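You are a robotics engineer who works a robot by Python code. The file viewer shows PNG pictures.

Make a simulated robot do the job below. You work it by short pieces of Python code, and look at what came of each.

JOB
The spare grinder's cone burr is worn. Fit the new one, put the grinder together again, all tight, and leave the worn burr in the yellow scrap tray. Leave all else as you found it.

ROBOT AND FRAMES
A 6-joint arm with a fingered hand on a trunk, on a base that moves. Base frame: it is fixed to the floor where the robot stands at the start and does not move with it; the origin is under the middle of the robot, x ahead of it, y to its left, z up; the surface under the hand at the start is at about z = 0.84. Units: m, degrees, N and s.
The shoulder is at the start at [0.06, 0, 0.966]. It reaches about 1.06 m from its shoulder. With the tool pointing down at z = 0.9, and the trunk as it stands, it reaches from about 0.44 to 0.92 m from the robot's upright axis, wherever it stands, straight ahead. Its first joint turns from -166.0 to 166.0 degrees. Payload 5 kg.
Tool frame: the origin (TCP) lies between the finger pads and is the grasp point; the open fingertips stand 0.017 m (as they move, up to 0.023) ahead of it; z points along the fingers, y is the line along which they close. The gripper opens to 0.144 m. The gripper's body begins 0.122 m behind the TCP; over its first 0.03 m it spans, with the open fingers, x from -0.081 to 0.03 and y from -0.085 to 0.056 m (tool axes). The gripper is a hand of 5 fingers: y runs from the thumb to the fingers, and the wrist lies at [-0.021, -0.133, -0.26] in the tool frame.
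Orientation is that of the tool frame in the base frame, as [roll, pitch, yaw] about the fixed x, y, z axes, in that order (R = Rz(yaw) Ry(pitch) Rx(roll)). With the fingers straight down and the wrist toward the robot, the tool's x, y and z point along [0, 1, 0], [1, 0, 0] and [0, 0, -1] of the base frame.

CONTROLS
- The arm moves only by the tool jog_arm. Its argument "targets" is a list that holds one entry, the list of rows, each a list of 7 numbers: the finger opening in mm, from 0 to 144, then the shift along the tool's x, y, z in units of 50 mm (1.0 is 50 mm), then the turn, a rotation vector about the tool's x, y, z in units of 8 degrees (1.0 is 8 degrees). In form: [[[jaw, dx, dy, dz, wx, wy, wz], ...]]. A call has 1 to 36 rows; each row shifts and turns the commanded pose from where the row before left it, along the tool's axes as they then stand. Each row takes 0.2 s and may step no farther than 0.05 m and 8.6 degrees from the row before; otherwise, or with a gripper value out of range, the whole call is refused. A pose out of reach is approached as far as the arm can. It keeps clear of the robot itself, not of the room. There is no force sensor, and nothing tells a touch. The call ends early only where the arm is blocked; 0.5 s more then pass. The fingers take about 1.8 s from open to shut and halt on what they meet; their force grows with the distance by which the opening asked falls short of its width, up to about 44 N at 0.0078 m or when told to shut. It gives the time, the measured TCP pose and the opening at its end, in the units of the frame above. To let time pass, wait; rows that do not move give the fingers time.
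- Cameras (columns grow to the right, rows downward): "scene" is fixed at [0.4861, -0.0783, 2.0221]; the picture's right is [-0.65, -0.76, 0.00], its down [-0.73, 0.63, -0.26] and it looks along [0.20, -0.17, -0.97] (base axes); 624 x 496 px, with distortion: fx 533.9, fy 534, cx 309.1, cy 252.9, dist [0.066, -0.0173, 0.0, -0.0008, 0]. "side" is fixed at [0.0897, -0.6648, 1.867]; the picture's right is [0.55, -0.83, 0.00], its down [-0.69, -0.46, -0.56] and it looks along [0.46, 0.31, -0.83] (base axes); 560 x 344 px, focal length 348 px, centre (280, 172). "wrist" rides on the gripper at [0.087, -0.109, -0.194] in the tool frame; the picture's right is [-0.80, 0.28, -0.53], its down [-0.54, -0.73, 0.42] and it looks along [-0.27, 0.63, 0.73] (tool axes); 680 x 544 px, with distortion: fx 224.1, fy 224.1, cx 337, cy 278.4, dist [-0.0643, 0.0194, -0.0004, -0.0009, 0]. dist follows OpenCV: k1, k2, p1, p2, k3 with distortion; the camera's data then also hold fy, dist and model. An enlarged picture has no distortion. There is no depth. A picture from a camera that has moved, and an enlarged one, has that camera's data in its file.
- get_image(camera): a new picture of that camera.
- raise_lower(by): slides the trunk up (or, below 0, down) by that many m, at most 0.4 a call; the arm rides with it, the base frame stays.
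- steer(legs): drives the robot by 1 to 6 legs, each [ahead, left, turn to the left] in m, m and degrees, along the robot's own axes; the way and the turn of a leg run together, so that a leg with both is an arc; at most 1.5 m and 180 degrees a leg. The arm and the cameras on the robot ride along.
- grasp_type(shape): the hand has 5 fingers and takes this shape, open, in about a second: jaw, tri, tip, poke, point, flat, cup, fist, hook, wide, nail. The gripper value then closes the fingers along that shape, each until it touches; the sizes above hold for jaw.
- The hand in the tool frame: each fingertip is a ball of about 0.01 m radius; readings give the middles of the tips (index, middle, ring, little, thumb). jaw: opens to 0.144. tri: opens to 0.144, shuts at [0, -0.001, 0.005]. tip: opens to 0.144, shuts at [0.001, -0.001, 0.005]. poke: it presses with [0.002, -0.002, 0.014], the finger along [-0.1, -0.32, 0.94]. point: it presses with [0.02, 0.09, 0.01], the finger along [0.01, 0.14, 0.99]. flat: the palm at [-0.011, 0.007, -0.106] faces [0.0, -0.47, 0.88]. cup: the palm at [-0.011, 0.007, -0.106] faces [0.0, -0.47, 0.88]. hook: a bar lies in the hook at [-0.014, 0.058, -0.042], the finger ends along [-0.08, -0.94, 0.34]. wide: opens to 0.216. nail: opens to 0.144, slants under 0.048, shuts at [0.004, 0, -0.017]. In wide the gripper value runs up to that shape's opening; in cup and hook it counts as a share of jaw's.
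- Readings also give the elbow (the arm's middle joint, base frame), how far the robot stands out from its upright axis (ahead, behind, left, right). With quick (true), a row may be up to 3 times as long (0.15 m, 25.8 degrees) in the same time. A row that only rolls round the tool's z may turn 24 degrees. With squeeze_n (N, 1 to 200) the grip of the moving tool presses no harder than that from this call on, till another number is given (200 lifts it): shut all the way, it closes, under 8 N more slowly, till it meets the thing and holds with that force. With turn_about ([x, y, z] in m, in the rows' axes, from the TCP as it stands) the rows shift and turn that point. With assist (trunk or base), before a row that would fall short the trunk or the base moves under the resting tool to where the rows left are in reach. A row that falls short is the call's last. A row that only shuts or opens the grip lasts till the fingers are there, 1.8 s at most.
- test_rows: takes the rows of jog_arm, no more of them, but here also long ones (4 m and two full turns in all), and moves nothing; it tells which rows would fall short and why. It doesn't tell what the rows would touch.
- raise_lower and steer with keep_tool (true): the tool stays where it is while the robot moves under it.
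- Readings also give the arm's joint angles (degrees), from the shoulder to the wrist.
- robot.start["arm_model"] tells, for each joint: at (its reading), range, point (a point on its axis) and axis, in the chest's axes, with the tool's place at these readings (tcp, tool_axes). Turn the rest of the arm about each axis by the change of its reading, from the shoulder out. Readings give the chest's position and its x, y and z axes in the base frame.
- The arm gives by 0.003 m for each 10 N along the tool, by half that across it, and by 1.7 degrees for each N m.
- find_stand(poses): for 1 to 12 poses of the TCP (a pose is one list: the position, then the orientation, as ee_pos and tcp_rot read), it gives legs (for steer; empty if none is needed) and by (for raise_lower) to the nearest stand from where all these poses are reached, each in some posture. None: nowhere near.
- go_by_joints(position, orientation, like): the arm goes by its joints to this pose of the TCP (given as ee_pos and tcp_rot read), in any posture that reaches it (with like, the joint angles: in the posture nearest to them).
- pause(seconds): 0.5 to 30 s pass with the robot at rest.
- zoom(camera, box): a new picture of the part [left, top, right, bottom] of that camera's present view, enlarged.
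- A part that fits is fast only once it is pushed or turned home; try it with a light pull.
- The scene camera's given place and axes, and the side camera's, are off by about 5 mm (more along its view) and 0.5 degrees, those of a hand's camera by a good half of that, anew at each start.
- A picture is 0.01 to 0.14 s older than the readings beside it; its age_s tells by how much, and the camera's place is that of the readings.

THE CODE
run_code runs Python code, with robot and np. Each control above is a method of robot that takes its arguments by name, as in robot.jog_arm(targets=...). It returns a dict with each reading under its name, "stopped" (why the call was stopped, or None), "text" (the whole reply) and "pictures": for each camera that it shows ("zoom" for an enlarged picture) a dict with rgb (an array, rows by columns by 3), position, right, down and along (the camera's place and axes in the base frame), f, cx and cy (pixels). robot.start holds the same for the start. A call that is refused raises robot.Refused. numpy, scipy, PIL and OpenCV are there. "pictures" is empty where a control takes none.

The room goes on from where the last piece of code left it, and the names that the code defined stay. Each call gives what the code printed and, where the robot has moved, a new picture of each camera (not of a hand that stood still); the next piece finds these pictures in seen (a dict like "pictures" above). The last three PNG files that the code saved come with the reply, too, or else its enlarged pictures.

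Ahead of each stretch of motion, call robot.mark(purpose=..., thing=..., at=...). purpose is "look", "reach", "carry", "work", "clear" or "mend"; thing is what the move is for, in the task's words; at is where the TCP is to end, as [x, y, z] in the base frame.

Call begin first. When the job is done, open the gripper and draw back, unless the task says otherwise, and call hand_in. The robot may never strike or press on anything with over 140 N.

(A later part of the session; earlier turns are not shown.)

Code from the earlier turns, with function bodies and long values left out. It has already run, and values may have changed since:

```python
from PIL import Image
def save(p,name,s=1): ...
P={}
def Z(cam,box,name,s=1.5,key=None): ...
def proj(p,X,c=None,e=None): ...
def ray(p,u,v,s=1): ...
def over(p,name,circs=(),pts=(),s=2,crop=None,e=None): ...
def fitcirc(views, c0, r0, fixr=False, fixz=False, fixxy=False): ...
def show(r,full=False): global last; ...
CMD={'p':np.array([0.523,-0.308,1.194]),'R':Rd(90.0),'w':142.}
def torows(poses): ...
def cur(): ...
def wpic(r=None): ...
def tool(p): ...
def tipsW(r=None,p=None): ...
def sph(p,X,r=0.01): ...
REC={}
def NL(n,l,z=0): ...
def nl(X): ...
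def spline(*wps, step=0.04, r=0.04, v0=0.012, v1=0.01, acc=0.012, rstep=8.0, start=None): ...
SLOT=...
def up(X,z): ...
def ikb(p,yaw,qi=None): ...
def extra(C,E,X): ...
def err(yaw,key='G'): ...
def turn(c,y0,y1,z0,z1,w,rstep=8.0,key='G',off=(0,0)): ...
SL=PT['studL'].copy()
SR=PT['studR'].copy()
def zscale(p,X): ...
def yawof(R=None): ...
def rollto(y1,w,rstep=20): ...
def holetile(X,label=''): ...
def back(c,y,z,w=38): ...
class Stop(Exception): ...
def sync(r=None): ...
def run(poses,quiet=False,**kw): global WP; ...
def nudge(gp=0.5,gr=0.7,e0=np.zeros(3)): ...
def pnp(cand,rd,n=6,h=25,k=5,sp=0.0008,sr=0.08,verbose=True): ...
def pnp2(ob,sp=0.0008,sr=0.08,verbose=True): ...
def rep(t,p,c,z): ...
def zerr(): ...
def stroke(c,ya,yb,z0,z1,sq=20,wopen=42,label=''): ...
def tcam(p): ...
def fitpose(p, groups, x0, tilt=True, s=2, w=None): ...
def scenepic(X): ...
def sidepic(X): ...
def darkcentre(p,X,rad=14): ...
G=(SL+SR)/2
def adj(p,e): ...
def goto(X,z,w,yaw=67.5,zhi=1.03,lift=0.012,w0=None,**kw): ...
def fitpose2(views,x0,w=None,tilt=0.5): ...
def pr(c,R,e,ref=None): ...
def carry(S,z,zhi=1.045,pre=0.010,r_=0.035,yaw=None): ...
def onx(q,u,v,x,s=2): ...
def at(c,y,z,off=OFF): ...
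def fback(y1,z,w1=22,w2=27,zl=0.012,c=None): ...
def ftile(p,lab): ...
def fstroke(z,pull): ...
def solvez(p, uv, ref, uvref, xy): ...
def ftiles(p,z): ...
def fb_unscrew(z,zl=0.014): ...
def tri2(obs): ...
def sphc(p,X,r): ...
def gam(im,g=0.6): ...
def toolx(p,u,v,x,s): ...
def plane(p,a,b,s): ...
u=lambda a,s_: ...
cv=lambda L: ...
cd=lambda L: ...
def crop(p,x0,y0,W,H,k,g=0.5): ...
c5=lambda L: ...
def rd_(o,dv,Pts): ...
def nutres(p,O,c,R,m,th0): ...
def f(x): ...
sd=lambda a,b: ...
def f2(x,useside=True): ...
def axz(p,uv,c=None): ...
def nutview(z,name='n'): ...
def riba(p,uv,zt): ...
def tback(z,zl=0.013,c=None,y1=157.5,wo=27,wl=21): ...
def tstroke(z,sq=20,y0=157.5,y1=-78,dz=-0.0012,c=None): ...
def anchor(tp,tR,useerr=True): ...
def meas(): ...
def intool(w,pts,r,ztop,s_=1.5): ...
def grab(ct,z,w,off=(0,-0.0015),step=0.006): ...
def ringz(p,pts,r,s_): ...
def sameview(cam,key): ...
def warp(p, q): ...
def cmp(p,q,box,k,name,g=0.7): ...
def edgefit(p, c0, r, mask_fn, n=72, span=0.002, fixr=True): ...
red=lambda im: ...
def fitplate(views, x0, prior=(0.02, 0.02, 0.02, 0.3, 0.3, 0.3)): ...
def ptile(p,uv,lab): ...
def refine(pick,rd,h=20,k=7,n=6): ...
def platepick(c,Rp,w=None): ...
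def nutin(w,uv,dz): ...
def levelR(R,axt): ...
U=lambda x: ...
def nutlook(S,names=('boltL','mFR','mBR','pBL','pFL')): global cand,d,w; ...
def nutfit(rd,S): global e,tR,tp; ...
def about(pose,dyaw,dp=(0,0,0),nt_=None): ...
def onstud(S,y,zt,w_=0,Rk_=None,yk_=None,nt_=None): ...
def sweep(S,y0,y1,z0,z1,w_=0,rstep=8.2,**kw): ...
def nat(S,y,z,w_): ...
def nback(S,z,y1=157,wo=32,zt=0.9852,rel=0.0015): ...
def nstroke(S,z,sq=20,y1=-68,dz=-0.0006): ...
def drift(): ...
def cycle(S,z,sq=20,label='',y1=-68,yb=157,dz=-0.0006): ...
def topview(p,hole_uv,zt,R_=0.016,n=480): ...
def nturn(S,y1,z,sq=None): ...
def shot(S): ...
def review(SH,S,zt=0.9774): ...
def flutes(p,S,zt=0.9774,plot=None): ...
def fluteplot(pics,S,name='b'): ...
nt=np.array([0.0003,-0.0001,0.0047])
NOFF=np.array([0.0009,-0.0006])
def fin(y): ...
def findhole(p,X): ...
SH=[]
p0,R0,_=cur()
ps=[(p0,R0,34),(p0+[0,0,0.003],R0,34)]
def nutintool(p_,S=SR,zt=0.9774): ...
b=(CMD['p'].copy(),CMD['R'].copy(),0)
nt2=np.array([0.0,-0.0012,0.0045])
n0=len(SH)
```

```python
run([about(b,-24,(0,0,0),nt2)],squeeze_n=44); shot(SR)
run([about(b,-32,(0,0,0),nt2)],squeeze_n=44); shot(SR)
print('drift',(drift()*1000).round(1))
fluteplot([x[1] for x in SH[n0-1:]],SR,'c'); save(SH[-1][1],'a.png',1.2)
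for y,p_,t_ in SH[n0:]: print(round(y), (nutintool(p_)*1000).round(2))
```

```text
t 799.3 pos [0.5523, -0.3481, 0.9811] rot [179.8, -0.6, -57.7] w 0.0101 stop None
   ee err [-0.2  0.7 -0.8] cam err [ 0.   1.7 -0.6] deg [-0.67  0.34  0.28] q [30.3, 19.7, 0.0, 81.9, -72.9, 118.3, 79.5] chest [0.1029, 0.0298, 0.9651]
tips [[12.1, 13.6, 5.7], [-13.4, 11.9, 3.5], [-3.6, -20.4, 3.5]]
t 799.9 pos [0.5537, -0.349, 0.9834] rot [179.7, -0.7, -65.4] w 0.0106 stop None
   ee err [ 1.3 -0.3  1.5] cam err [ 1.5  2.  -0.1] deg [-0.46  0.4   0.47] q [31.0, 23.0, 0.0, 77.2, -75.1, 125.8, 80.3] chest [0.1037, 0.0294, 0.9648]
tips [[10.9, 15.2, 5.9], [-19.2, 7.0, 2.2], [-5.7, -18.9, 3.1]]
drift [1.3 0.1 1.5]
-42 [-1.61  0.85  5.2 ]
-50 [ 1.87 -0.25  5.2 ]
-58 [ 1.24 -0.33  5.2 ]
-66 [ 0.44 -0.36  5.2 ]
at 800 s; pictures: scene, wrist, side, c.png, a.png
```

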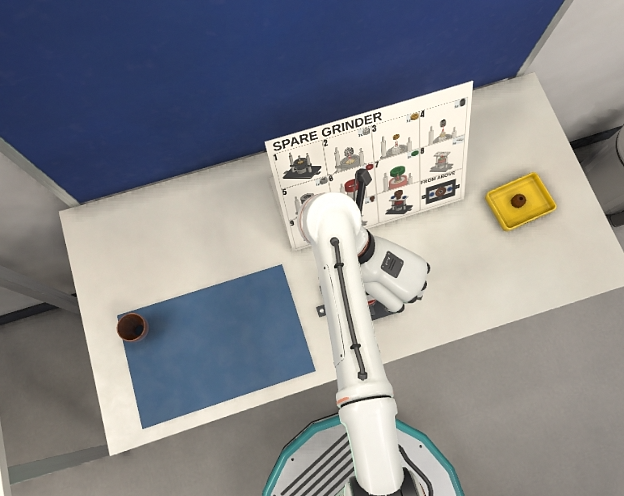

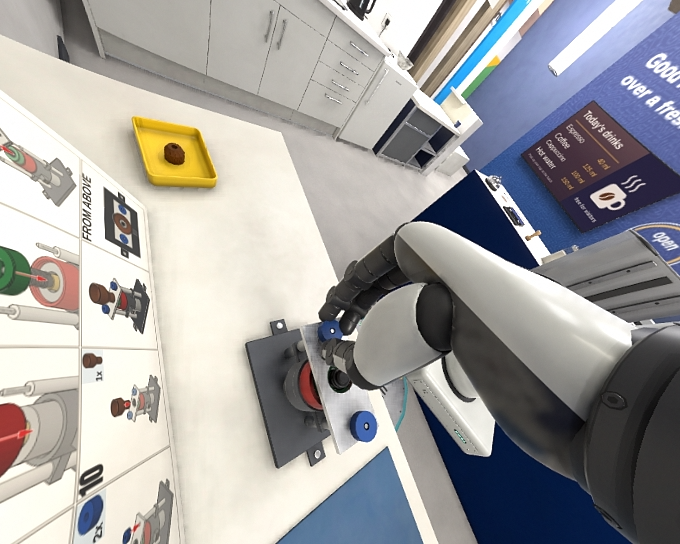

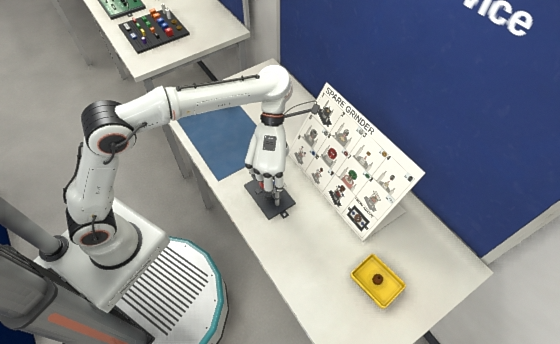

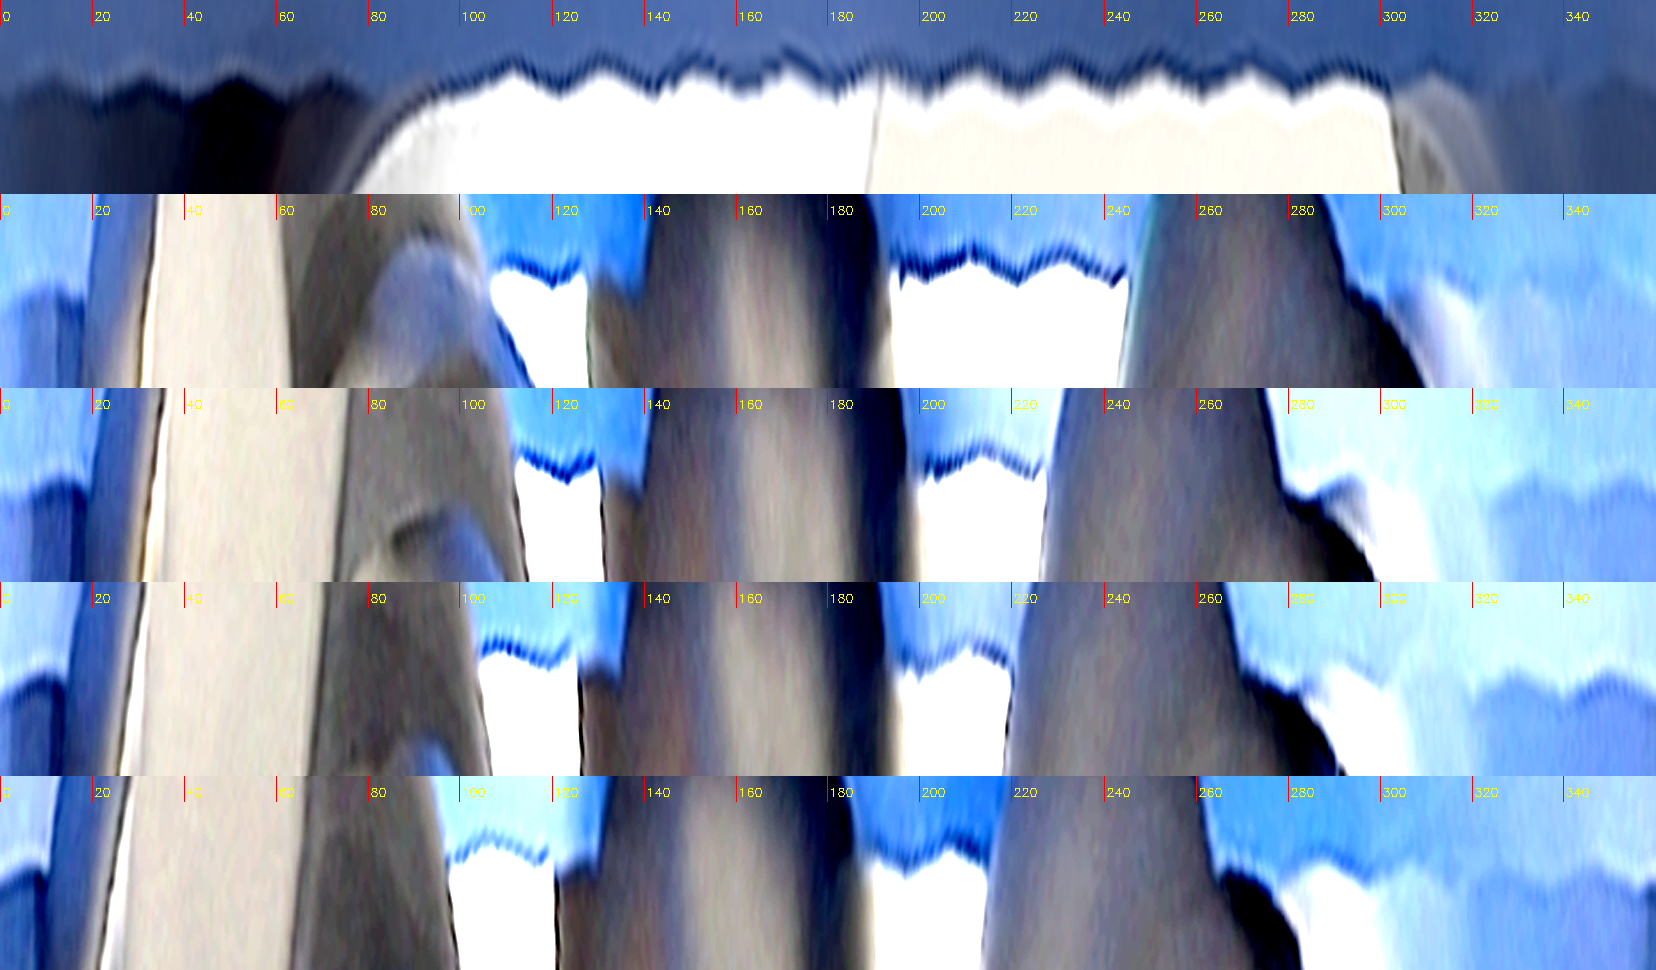

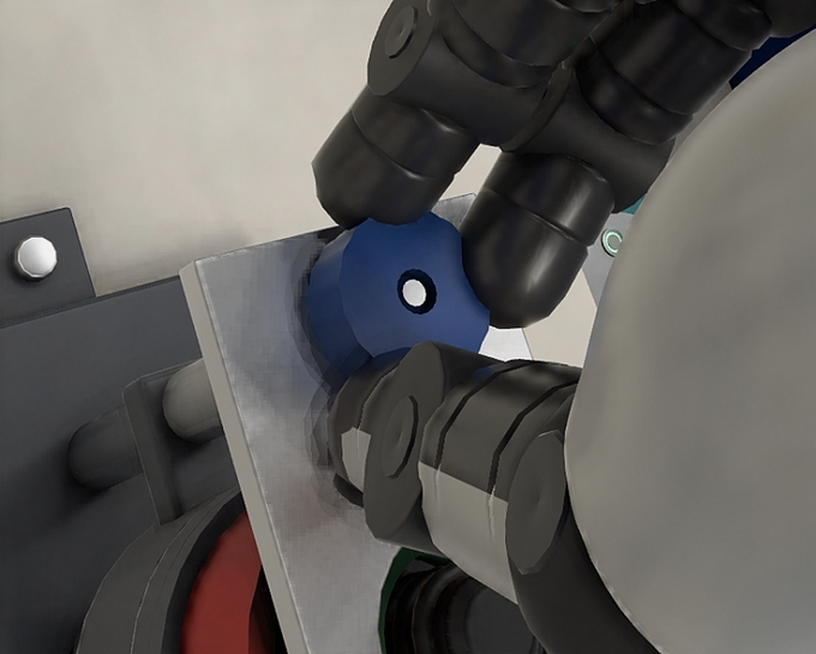

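```python
from scipy.optimize import least_squares
from scipy.ndimage import map_coordinates, gaussian_filter
def studdepth(p_,S,zt=0.9774,q0=None):
    hq=findhole(p_,up(S,zt)) if q0 is None else q0
    im=np.asarray(p_['rgb']).astype(float); g=gaussian_filter(im.mean(2),0.7); bl=gaussian_filter(im[...,2],0.7)
    sq=hq-np.array([19,-10])/8
    th=np.radians(np.arange(0,360,6)); rr=np.arange(5,24,0.1); A=[];B=[]
    for t in th:
        x=sq[0]+rr*np.cos(t); y=sq[1]+rr*np.sin(t); v=map_coordinates(g,[y,x],order=1); vb=map_coordinates(bl,[y,x],order=1)
        m=rr<14; i=np.argmin(np.gradient(v)[m]); A.append((x[i],y[i]))
        m2=rr>rr[i]+1.5; j=np.argmax(np.where(m2,np.gradient(vb),-9)); B.append((x[j],y[j]))
    out=[]
    for Q in (np.array(A),np.array(B)):
        X=[]
        for q in Q:
            o,dv=ray(p_,q[0],q[1],1); X.append((o+dv*(zt-o[2])/dv[2])[:2])
        X=np.array(X); s=least_squares(lambda c:(np.linalg.norm(X-c[:2],axis=1)-c[2])*1000,[*X.mean(0),0.002],loss='soft_l1',f_scale=0.05); out.append(s.x)
    o,dv=ray(p_,hq[0],hq[1],1); hdir=dv[:2]/np.linalg.norm(dv[:2]); tn=np.linalg.norm(dv[:2])/abs(dv[2]); d=out[0][:2]-out[1][:2]
    return round(-(d@hdir)/tn*1000,3), round(np.cross(np.r_[hdir,0],np.r_[d,0])[2]*1000,3), round(out[0][2]*1000,2), round(out[1][2]*1000,2)
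for y,p_,t_ in SH: 
    try: print(round(y),studdepth(p_,SR))
    except Exception as e: print(round(y),e)
for k in ('n0','n1','n2'):
    for nm,S in (('L',SL),('R',SR)):
        try: print(k,nm,P[k]['rgb'].shape,round(P[k]['f']),np.round(proj(P[k],up(S,0.9774))),end=' '); print(studdepth(P[k],S))
        except Exception as e: print(type(e).__name__)
print(SH[-1][1]['f'])
Image.fromarray(np.hstack([np.asarray(P[k]['rgb'])[:544,:680] for k in ('n0','n1','n2')])).save('a.png')
```

```text
-34 (np.float64(0.872), np.float64(-0.017), np.float64(1.97), np.float64(3.35))
-34 (np.float64(0.807), np.float64(-0.005), np.float64(1.98), np.float64(3.37))
-42 (np.float64(0.814), np.float64(0.016), np.float64(1.98), np.float64(3.38))
-50 (np.float64(0.814), np.float64(0.013), np.float64(2.0), np.float64(3.38))
-58 (np.float64(0.782), np.float64(-0.002), np.float64(1.98), np.float64(3.35))
-66 (np.float64(0.786), np.float64(0.008), np.float64(1.98), np.float64(3.35))
-74 (np.float64(0.814), np.float64(-0.012), np.float64(1.98), np.float64(3.38))
-34 (np.float64(0.864), np.float64(-0.02), np.float64(1.97), np.float64(3.34))
-42 (np.float64(0.786), np.float64(-0.015), np.float64(1.98), np.float64(3.38))
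-50 (np.float64(0.766), np.float64(0.01), np.float64(1.98), np.float64(3.36))
-58 (np.float64(0.76), np.float64(-0.006), np.float64(1.99), np.float64(3.37))
-66 (np.float64(0.784), np.float64(0.003), np.float64(1.98), np.float64(3.37))
n0 L (545, 680, 3) 1326 [357. 238.] (np.float64(0.924), np.float64(0.018), np.float64(2.0), np.float64(3.39))
n0 R (545, 680, 3) 1326 [ 235. -228.] ValueError
n1 L (545, 680, 3) 1326 [154. 102.] ValueError
n1 R (545, 680, 3) 1326 [621. 330.] ValueError
n2 L (545, 680, 3) 1326 [151.  75.] ValueError
n2 R (545, 680, 3) 1326 [619. 312.] ValueError
1325.7
at 800 s; pictures: none, as the robot has not moved
```

```python
print(REC['hopper']['grip'],REC['hopper']['tool'],REC['hopper']['put'],REC['hopper']['puttool'],SLOT['hopper'])
H=np.array([*SLOT['hopper'][:2],0.907])
s=scenepic(H); 
over(s,'a.png',circs=[(H,0.02885),(up(H,0.8403),0.015)],s=1.5)
save(REC['hopper']['pic'],'b.png',1.3)
```

```text
(array([ 0.5706, -0.3034,  1.018 ]), array([[ 0.3827,  0.9239,  0.    ],
       [ 0.9239, -0.3827, -0.    ],
       [-0.    ,  0.    , -1.    ]]), np.float64(0.0)) (array([ 0.5697, -0.3038,  1.017 ]), array([[ 0.3817,  0.9243, -0.0007],
       [ 0.9243, -0.3817,  0.0007],
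       [ 0.0004, -0.0009, -1.    ]])) (array([0.8305, 0.1106, 0.8995]), array([[ 0.3827,  0.9239,  0.    ],
       [ 0.9239, -0.3827, -0.    ],
       [-0.    ,  0.    , -1.    ]]), np.float64(0.0)) (array([0.8296, 0.1104, 0.9016]), array([[ 0.3811,  0.9245, -0.0012],
       [ 0.9245, -0.3811, -0.001 ],
       [-0.0013, -0.0007, -1.    ]])) [0.8305 0.1106 0.    ]
at 800 s; pictures: a.png.png, b.png
```

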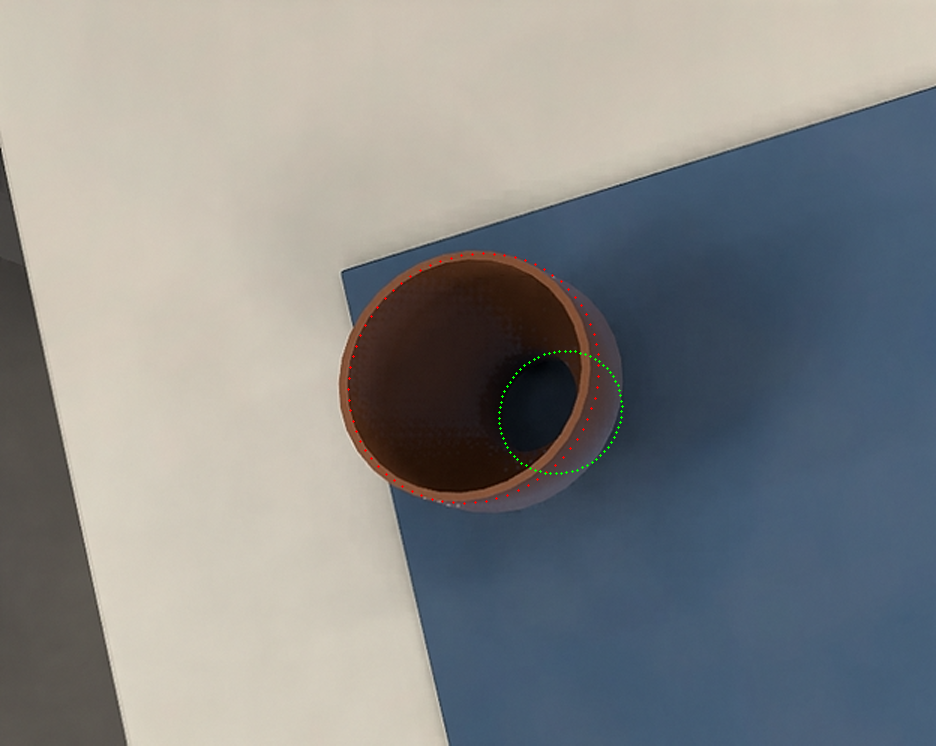

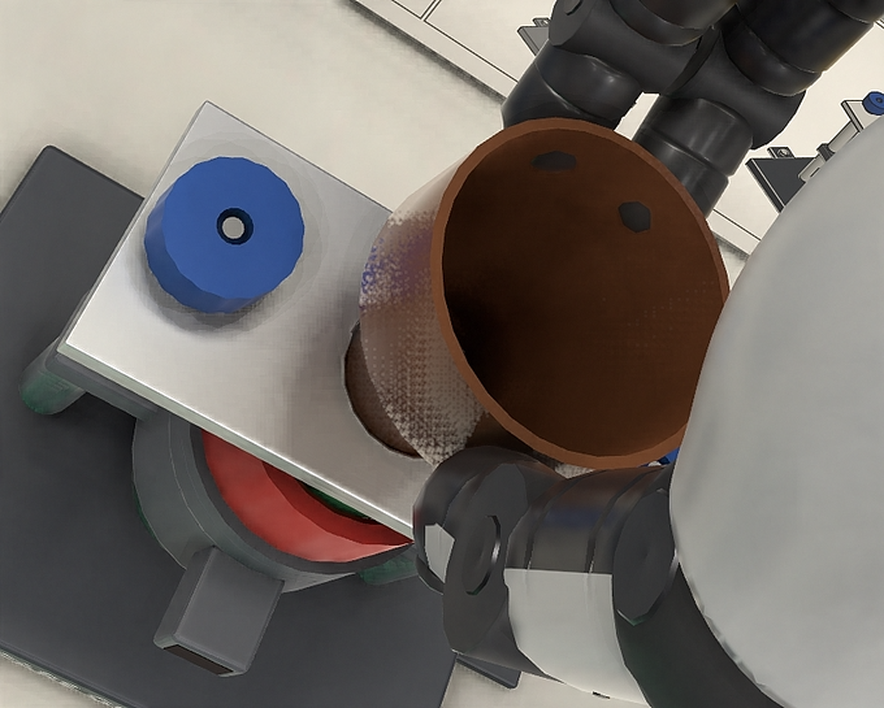

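```python
p0,R0,_=cur()
robot.mark(purpose="clear",thing="right blue nut",at=[float(v) for v in p0+[0,0,0.024]])
run([(p0,R0,34),(p0+[0,0,0.005],R0,36),(p0+[0,0,0.014],R0,38),(p0+[0,0,0.026],R0,40)])
print('drift',(drift()*1000).round(1)); CMD['p']=CMD['p']+0.6*drift()
HP=np.array([0.8315,0.1115,0.945])
ps=spline((CMD['p']+[0.004,0.01,0.025],-45,44),((0.70,-0.10,1.04),50,66),((0.826,0.10,1.0),67.5,74),(HP,67.5,74),r=0.05)
print(len(ps)); t=robot.test_rows(targets=[torows(ps)]); print(t['text'][:400])
w=Z('wrist',[255,260,405,400],'a',1.5)
```

```text
t 802.1 pos [0.553, -0.3503, 1.0086] rot [-180.0, -0.6, -65.9] w 0.0407 stop None
   ee err [ 0.6 -1.6  0.7] cam err [ 0.2  0.5 -0.7] deg [-0.31  0.3   0.15] q [31.2, 22.7, 0.0, 73.8, -78.6, 131.0, 75.2] chest [0.1033, 0.0294, 0.9649]
tips [[11.8, 30.2, 4.9], [-11.8, 30.1, 4.9], [-0.4, -31.0, 4.5]]
drift [ 0.3 -1.3  0.7]
23
every row is in reach
fingertips at the last pose, as now bent (base frame): [[0.864, 0.112, 0.937], [0.855, 0.09, 0.937], [0.809, 0.084, 1.021], [0.801, 0.069, 1.03], [0.803, 0.124, 0.938]]
at 802 s; pictures: scene, wrist, side, a.png
```

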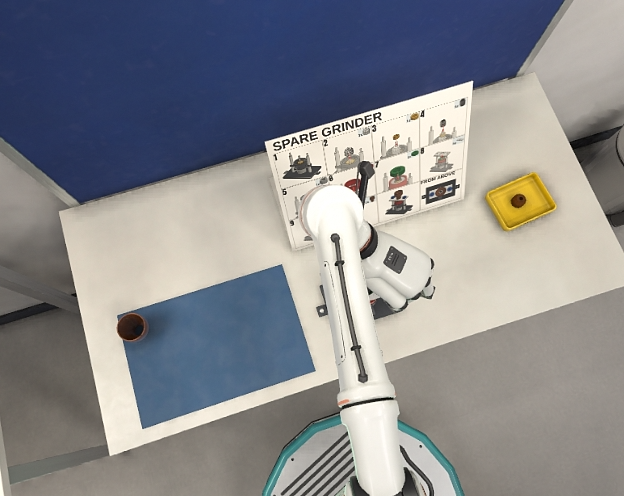

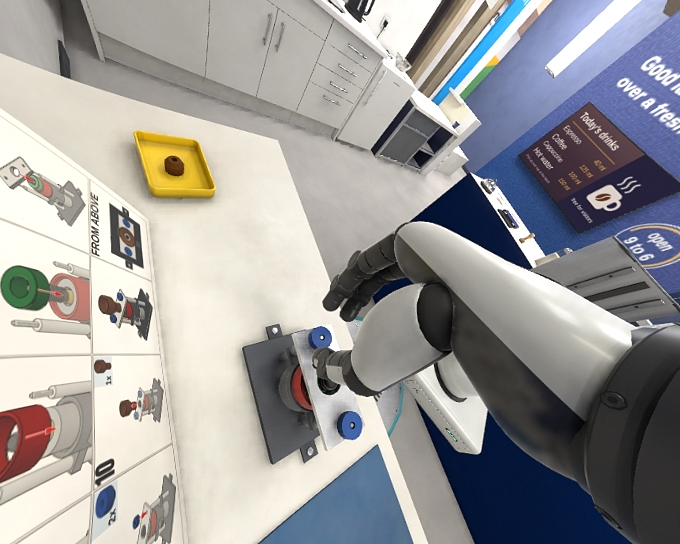

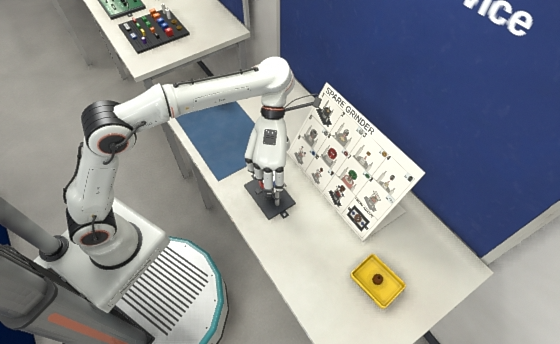

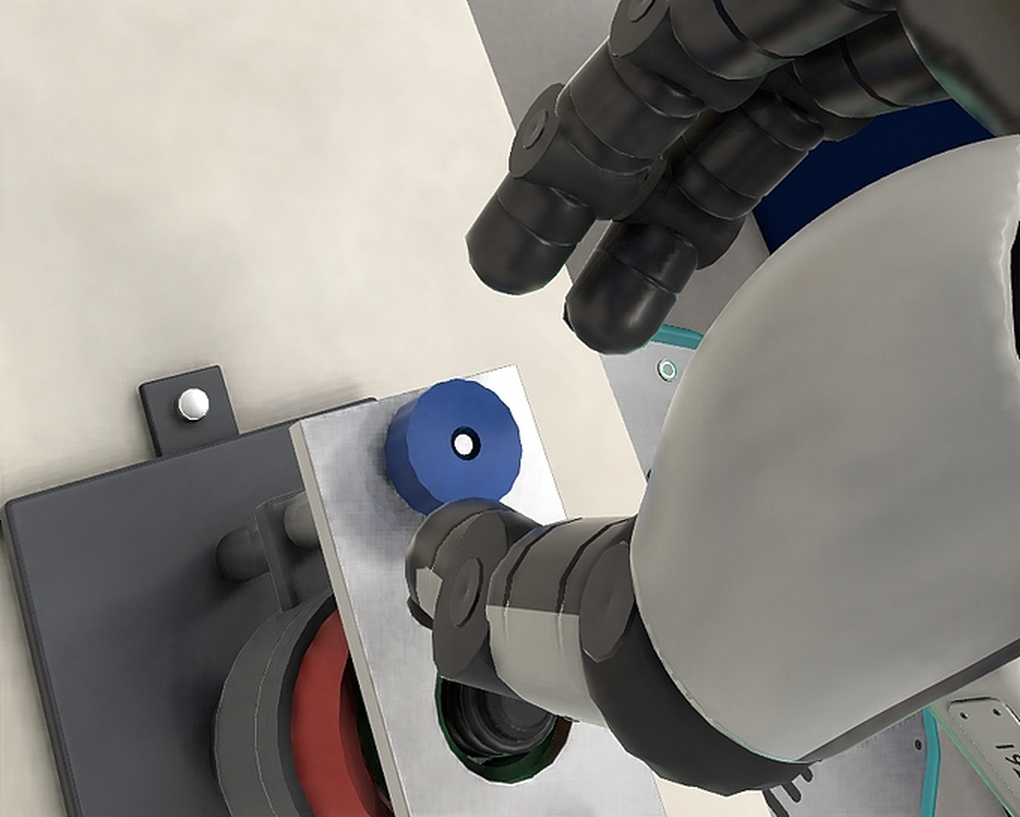

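```python
robot.mark(purpose="reach",thing="hopper",at=[0.8315,0.1115,0.9015])
run(ps); print('drift',(drift()*1000).round(1))
w=Z('wrist',[255,260,405,400],'a',1.5)
```

```text
t 807.8 pos [0.8304, 0.1144, 0.9423] rot [179.8, 0.5, 67.5] w 0.0722 stop None
   ee err [-1.1  2.9 -2.7] cam err [-1.9  1.2 -4.5] deg [-0.55 -0.05  0.05] q [-12.2, 17.8, 0.0, 90.0, -43.6, 51.8, 37.4] chest [0.105, 0.0313, 0.9663]
tips [[13.9, 47.2, 5.7], [-12.5, 47.3, 6.2], [0.1, -47.6, 4.6]]
drift [-1.5  2.5 -3.6]
at 808 s; pictures: scene, wrist, side, a.png
```

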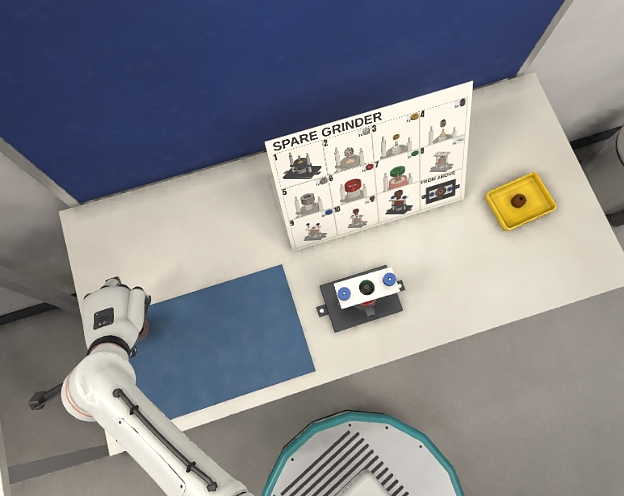

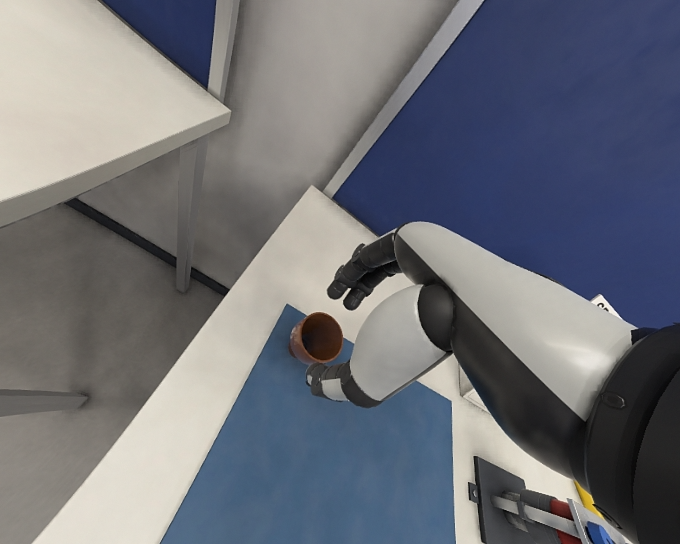

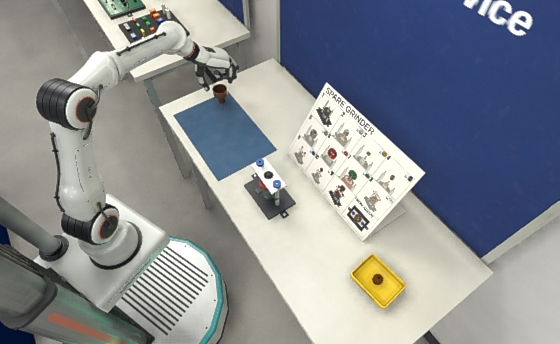

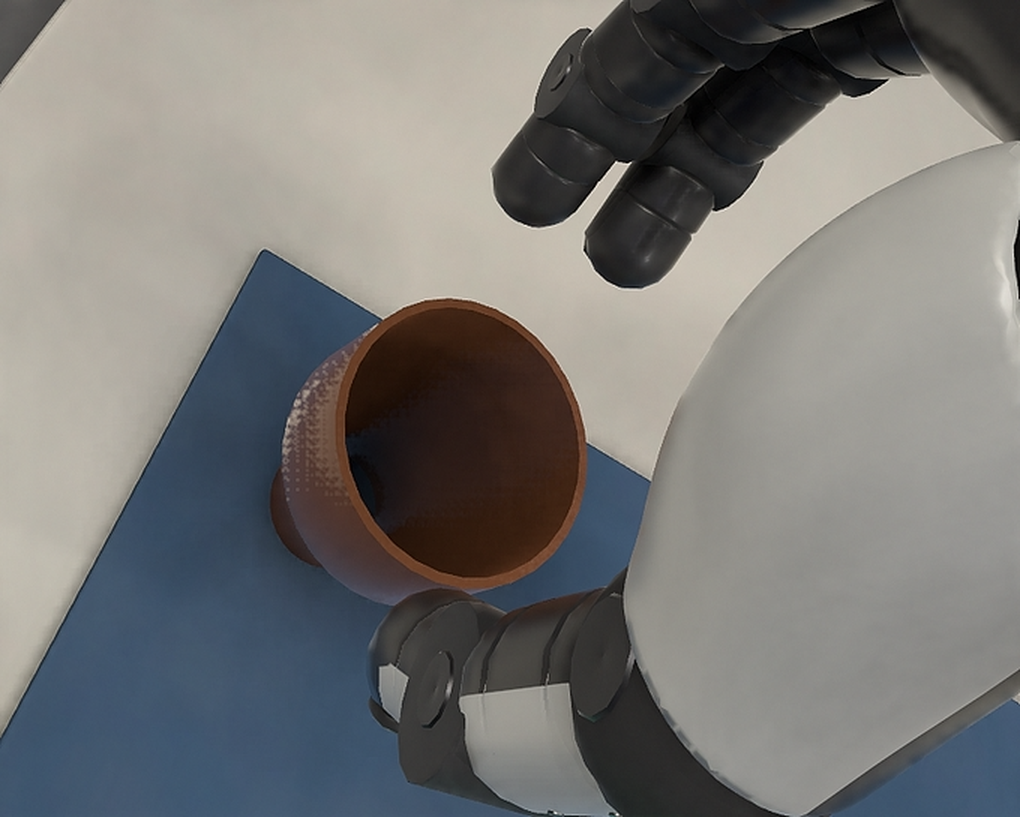

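```python
pts=[(445,298),(380,321),(343,375),(336,420),(347,490),(385,555),(430,584),(475,590),(530,572),(570,525),(587,450),(575,385),(535,330),(490,305)]
ct=intool(w,pts,0.02885,0.907)
c,r_,res=fitcirc([(tcam(w),pts,1.5)],np.array([0,0,-0.035]),0.02885,fixr=True); print('free z',(c*1000*[1,-1,-1]).round(2),res)
rp=REC['hopper']['pic']
pts0=[(556,117),(490,135),(447,180),(432,250),(445,330),(490,410),(550,455),(605,470),(665,455),(728,295),(710,220),(665,160),(610,127)]
c0,r0,res=fitcirc([(tcam(rp),pts0,1.3)],np.array([0,0,0.005]),0.02885,fixr=True); print('orig grip',(c0*1000*[1,-1,-1]).round(2),res)
print(meas()[0])
s=Z('scene',[310,250,414,340],None,key='s15'); d=Z('side',[243,148,303,193],None,key='d15')
HC=np.array([G[0]-0.0005,G[1]-0.0012,0.9623])
over(s,'b',circs=[(HC,0.01585),(up(SL,0.9774),0.013),(up(SR,0.9774),0.013)],s=2,crop=(300,200,1100,800))
over(d,'c',circs=[(HC,0.01585),(up(SL,0.9774),0.013),(up(SR,0.9774),0.013)],s=2)
```

```text
in tool [-2.57  2.57 34.38] r 29.48 res 0.8
free z [-0.57  0.2  29.43] 0.7937951273107486
orig grip [ 2.4   1.92 -7.22] 0.8703149430720758
[0.83   0.1135 0.9414]
at 808 s; pictures: b.png, c.png
```

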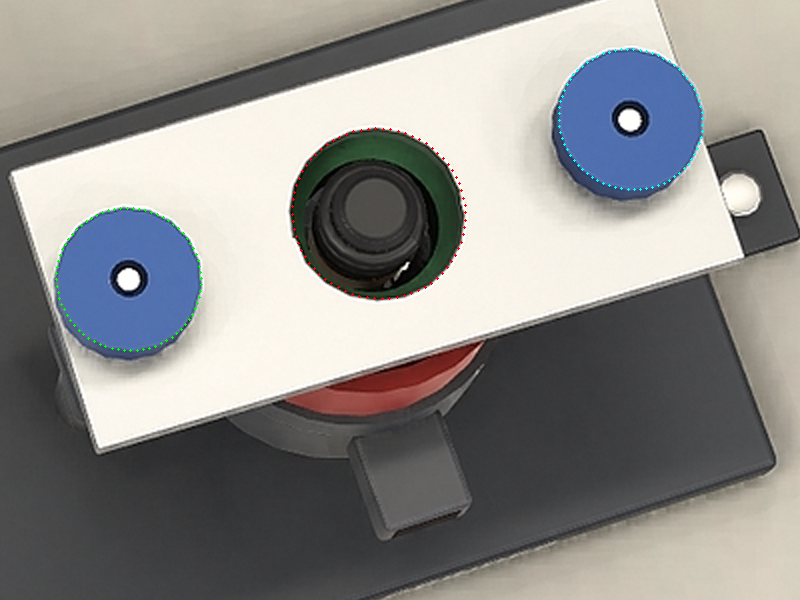

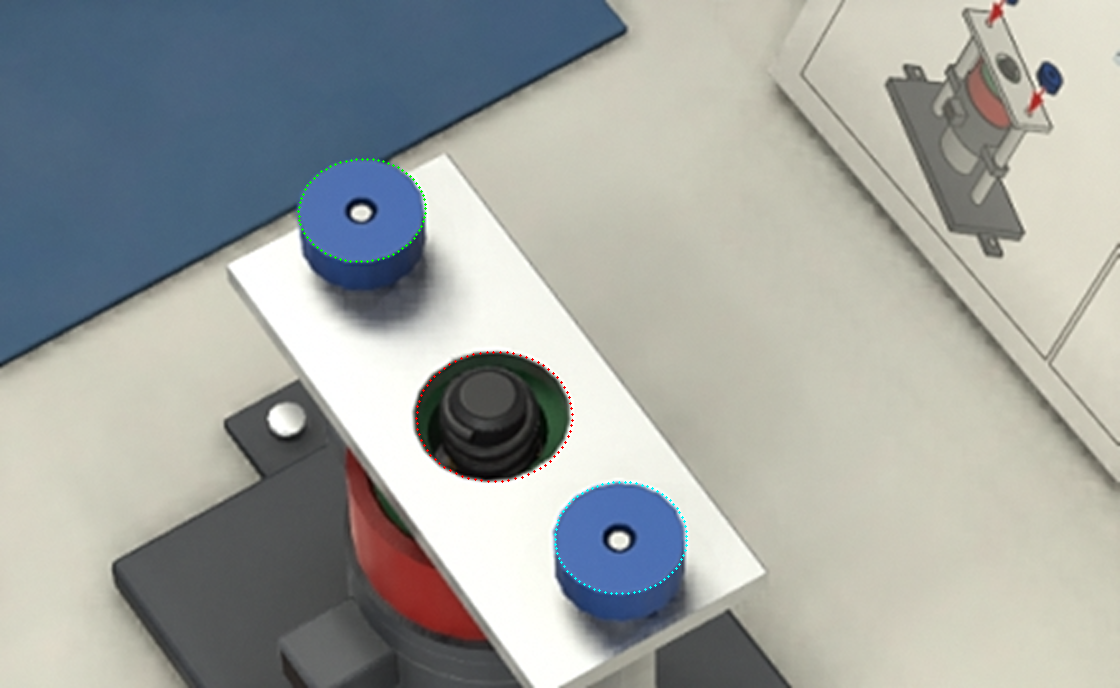

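```python
ct=intool(w,pts,0.02885,0.9108)
grab(ct,0.9035,74,off=(0.0005,0.0003),step=0.012); print('drift',(drift()*1000).round(1), meas()[0])
w=Z('wrist',[255,260,405,400],'a',1.5)
```

```text
in tool [-1.03  0.75 30.58] r 28.99 res 0.79
t 809.2 pos [0.831, 0.1098, 0.9033] rot [179.9, 0.5, 67.5] w 0.0722 stop None
   ee err [-0.3 -0.1 -3.8] cam err [-0.3  0.4 -6.1] deg [-0.5  -0.04 -0.05] q [-11.8, 19.4, 0.0, 93.5, -44.7, 46.5, 42.3] chest [0.1051, 0.0314, 0.9663]
tips [[13.9, 47.2, 5.7], [-12.5, 47.3, 6.2], [0.1, -47.6, 4.6]]
drift [-0.3  0.7 -5. ] [0.831  0.1101 0.9022]
at 809 s; pictures: scene, wrist, side, a.png
```

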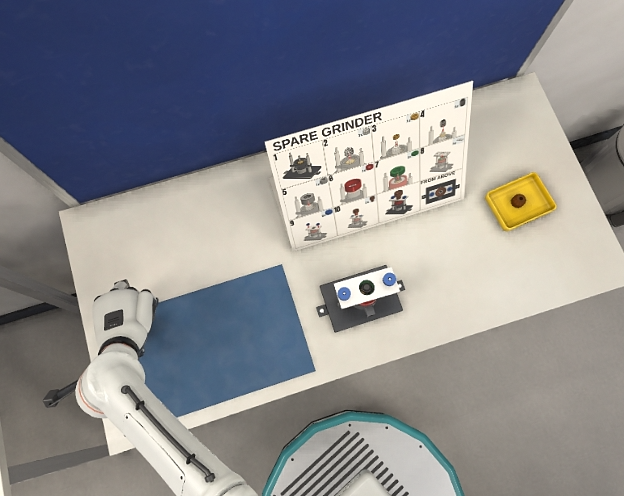

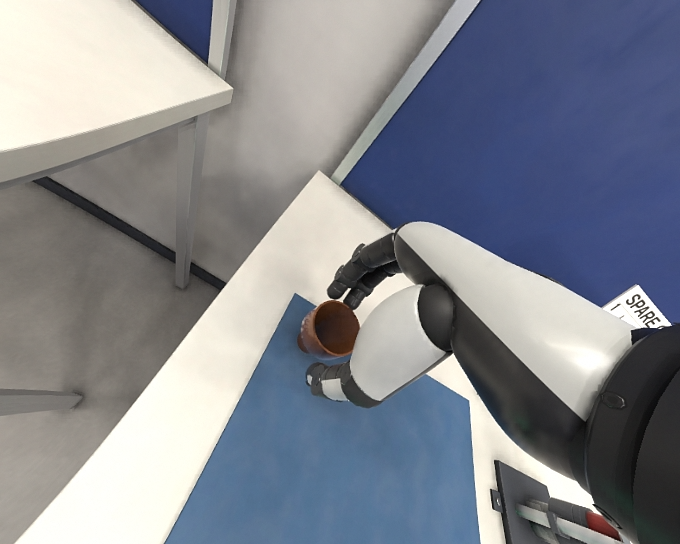

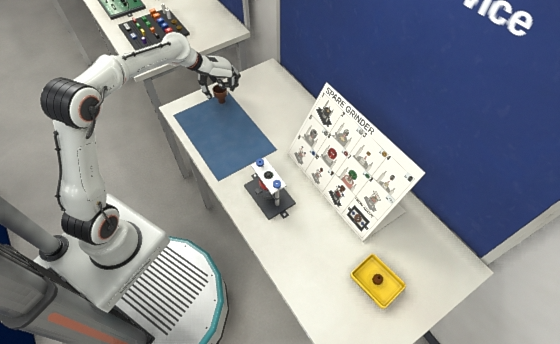

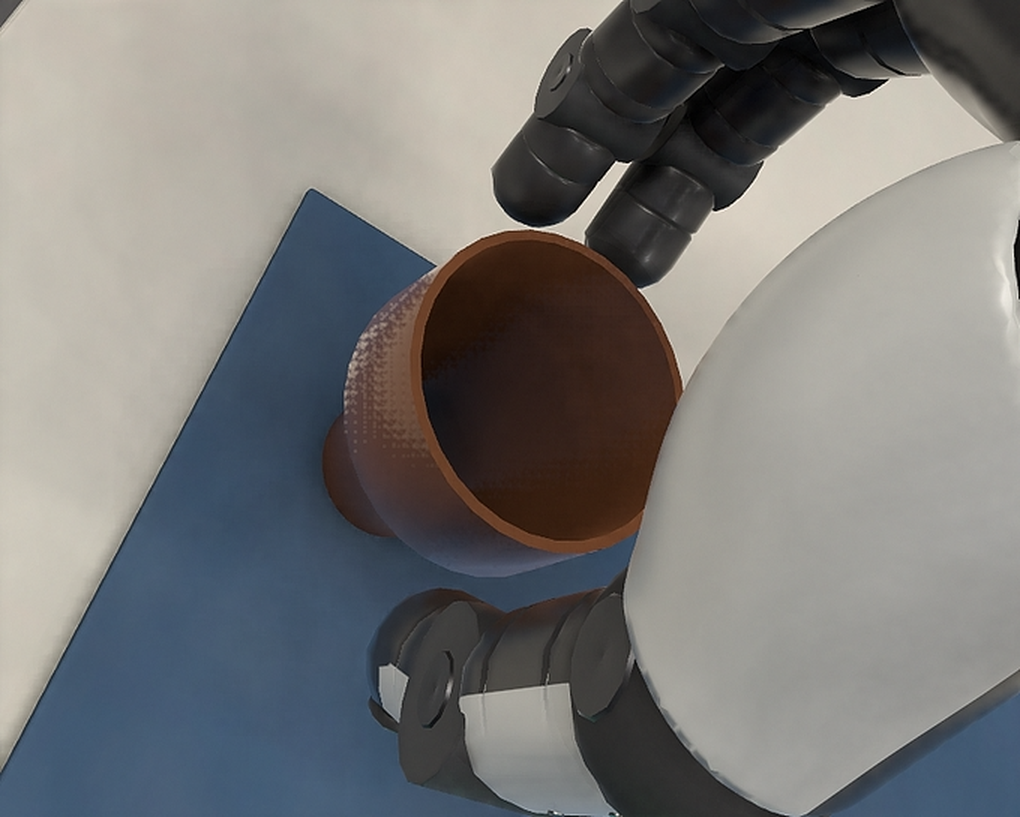

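```python
pts=[(525,229),(465,247),(425,295),(411,360),(420,430),(455,497),(505,540),(560,554),(615,543),(682,392),(668,330),(630,275),(580,240)]
ct=intool(w,pts,0.02885,0.9108)
c,r_,res=fitcirc([(tcam(w),pts,1.5)],np.array([0,0,0.007]),0.02885,fixr=True); print('free z',(c*1000*[1,-1,-1]).round(2),res)
if np.linalg.norm(ct[:2])<0.003:
    run([(CMD['p'],CMD['R'],0)],squeeze_n=15)
    w=Z('wrist',[255,260,405,400],'a',1.5,key='hop_grip2')
```

```text
in tool [ 2.55 -1.06 -8.64] r 28.89 res 0.84
free z [ 2.67 -1.22 -8.91] 0.8441720184191142
t 810.9 pos [0.8308, 0.1099, 0.9036] rot [179.9, 0.5, 67.5] w 0.0498 stop None
   ee err [-0.5 -0.  -3.5] cam err [-0.4  0.6 -5.7] deg [-0.5  -0.05 -0.1 ] q [-11.8, 19.3, 0.0, 93.5, -44.7, 46.6, 42.3] chest [0.1051, 0.0314, 0.9662]
tips [[12.8, 33.7, 4.7], [-11.9, 33.0, 4.1], [1.6, -36.7, 3.5]]
at 811 s; pictures: scene, wrist, side, a.png
```

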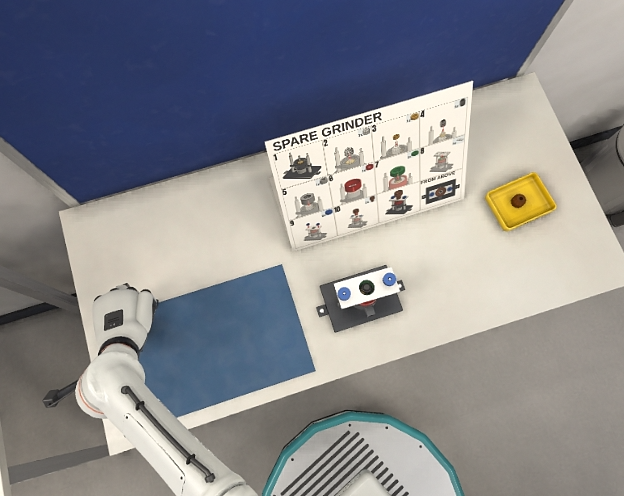

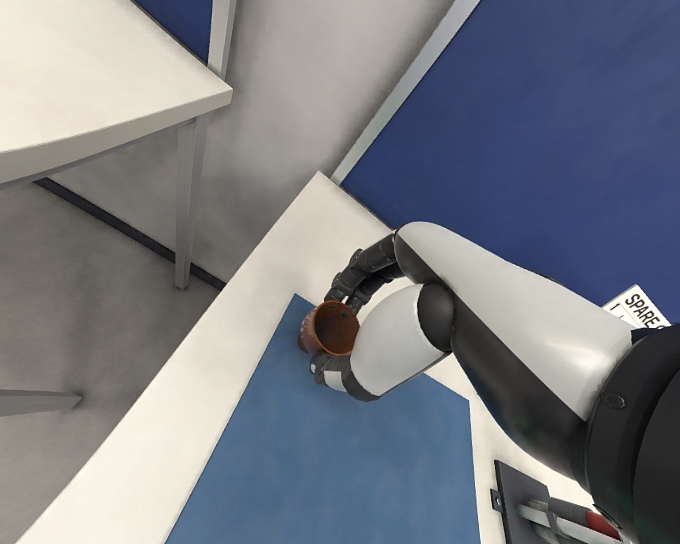

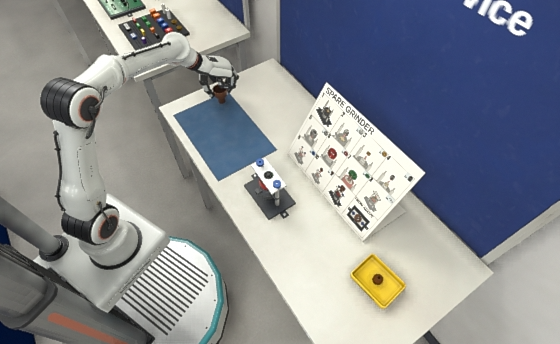

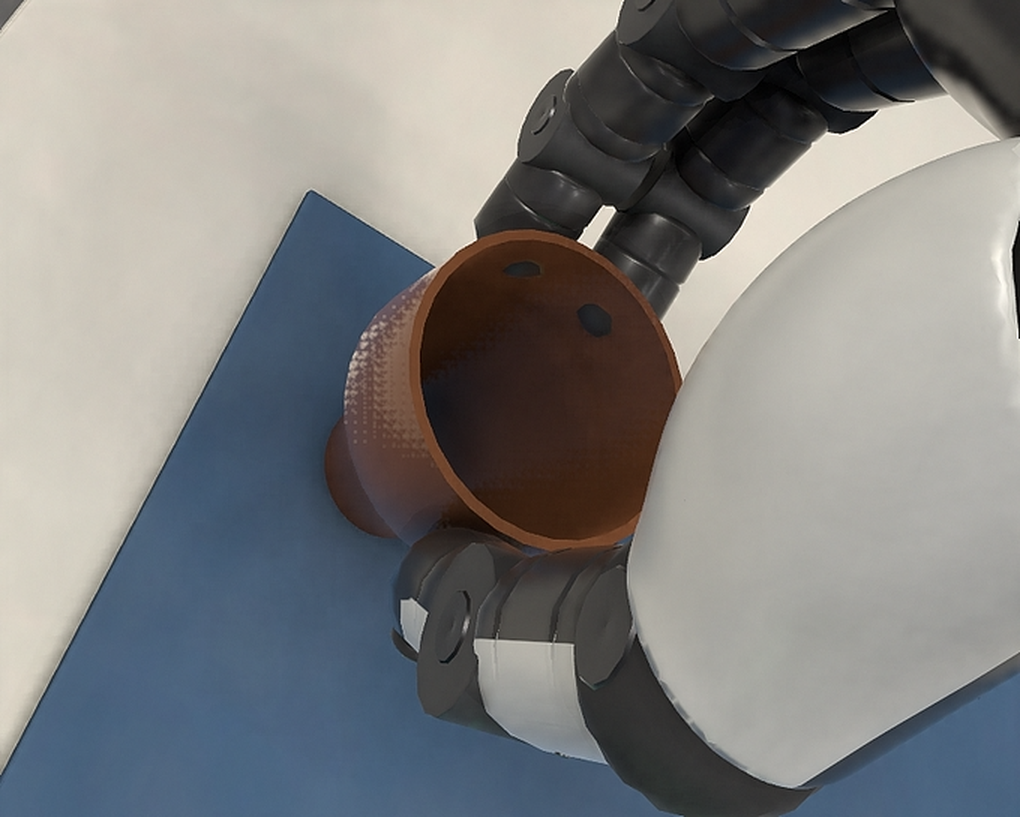

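```python
tpm,tR=meas(); anchor(tpm,tR); Rh=CMD['R'].copy()
HC=np.array([G[0]-0.0003,G[1]-0.0008,0.9623])
hoff=Rh@np.array([0.0022,-0.0007,0]); T=np.array([HC[0]-hoff[0],HC[1]-hoff[1],1.044])-err(67.5)
print(T,err(67.5))
robot.mark(purpose="carry",thing="hopper",at=[float(T[0]),float(T[1]),1.015])
p0=CMD['p'].copy()
ps=spline((p0+[0,0,0.05],Rh,0),((0.70,-0.10,1.07),Rh,0),((T[0],T[1],1.075),Rh,0),(T,Rh,0),r=0.04,v0=0.008,v1=0.007)
print(len(ps),[np.round(p[0],3).tolist() for p in ps[-8:]]); print(robot.test_rows(targets=[torows(ps)])['text'][:100])
run(ps,squeeze_n=15); print('drift',(drift()*1000).round(1), meas()[0])
w=Z('wrist',[255,260,405,400],'a',1.5); d=Z('side',[243,138,303,183],'b',1.5)
```

```text
[ 0.5714 -0.3056  1.044 ] [ 0.     -0.0005  0.    ]
17 [[0.682, -0.129, 1.071], [0.661, -0.163, 1.072], [0.64, -0.196, 1.072], [0.619, -0.229, 1.073], [0.598, -0.263, 1.074], [0.579, -0.293, 1.072], [0.571, -0.306, 1.057], [0.571, -0.306, 1.044]]
every row is in reach
fingertips at the last pose, as now bent (base frame): [[0.609, -0.308, 1.039]
t 815.5 pos [0.5731, -0.3061, 1.0449] rot [179.8, 0.2, 67.3] w 0.0488 stop None
   ee err [ 1.7 -0.5  0.9] cam err [ 2.7 -1.1 -1. ] deg [ 0.01 -0.02 -0.03] q [47.4, -6.4, 0.0, 104.2, 3.8, 57.4, -48.5] chest [0.1038, 0.0296, 0.9653]
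tips [[11.6, 32.9, 5.2], [-12.1, 32.8, 4.9], [0.2, -36.7, 3.3]]
drift [ 2.2 -0.3 -0.1] [ 0.5736 -0.3064  1.0439]
at 816 s; pictures: scene, wrist, side, a.png, b.png
```

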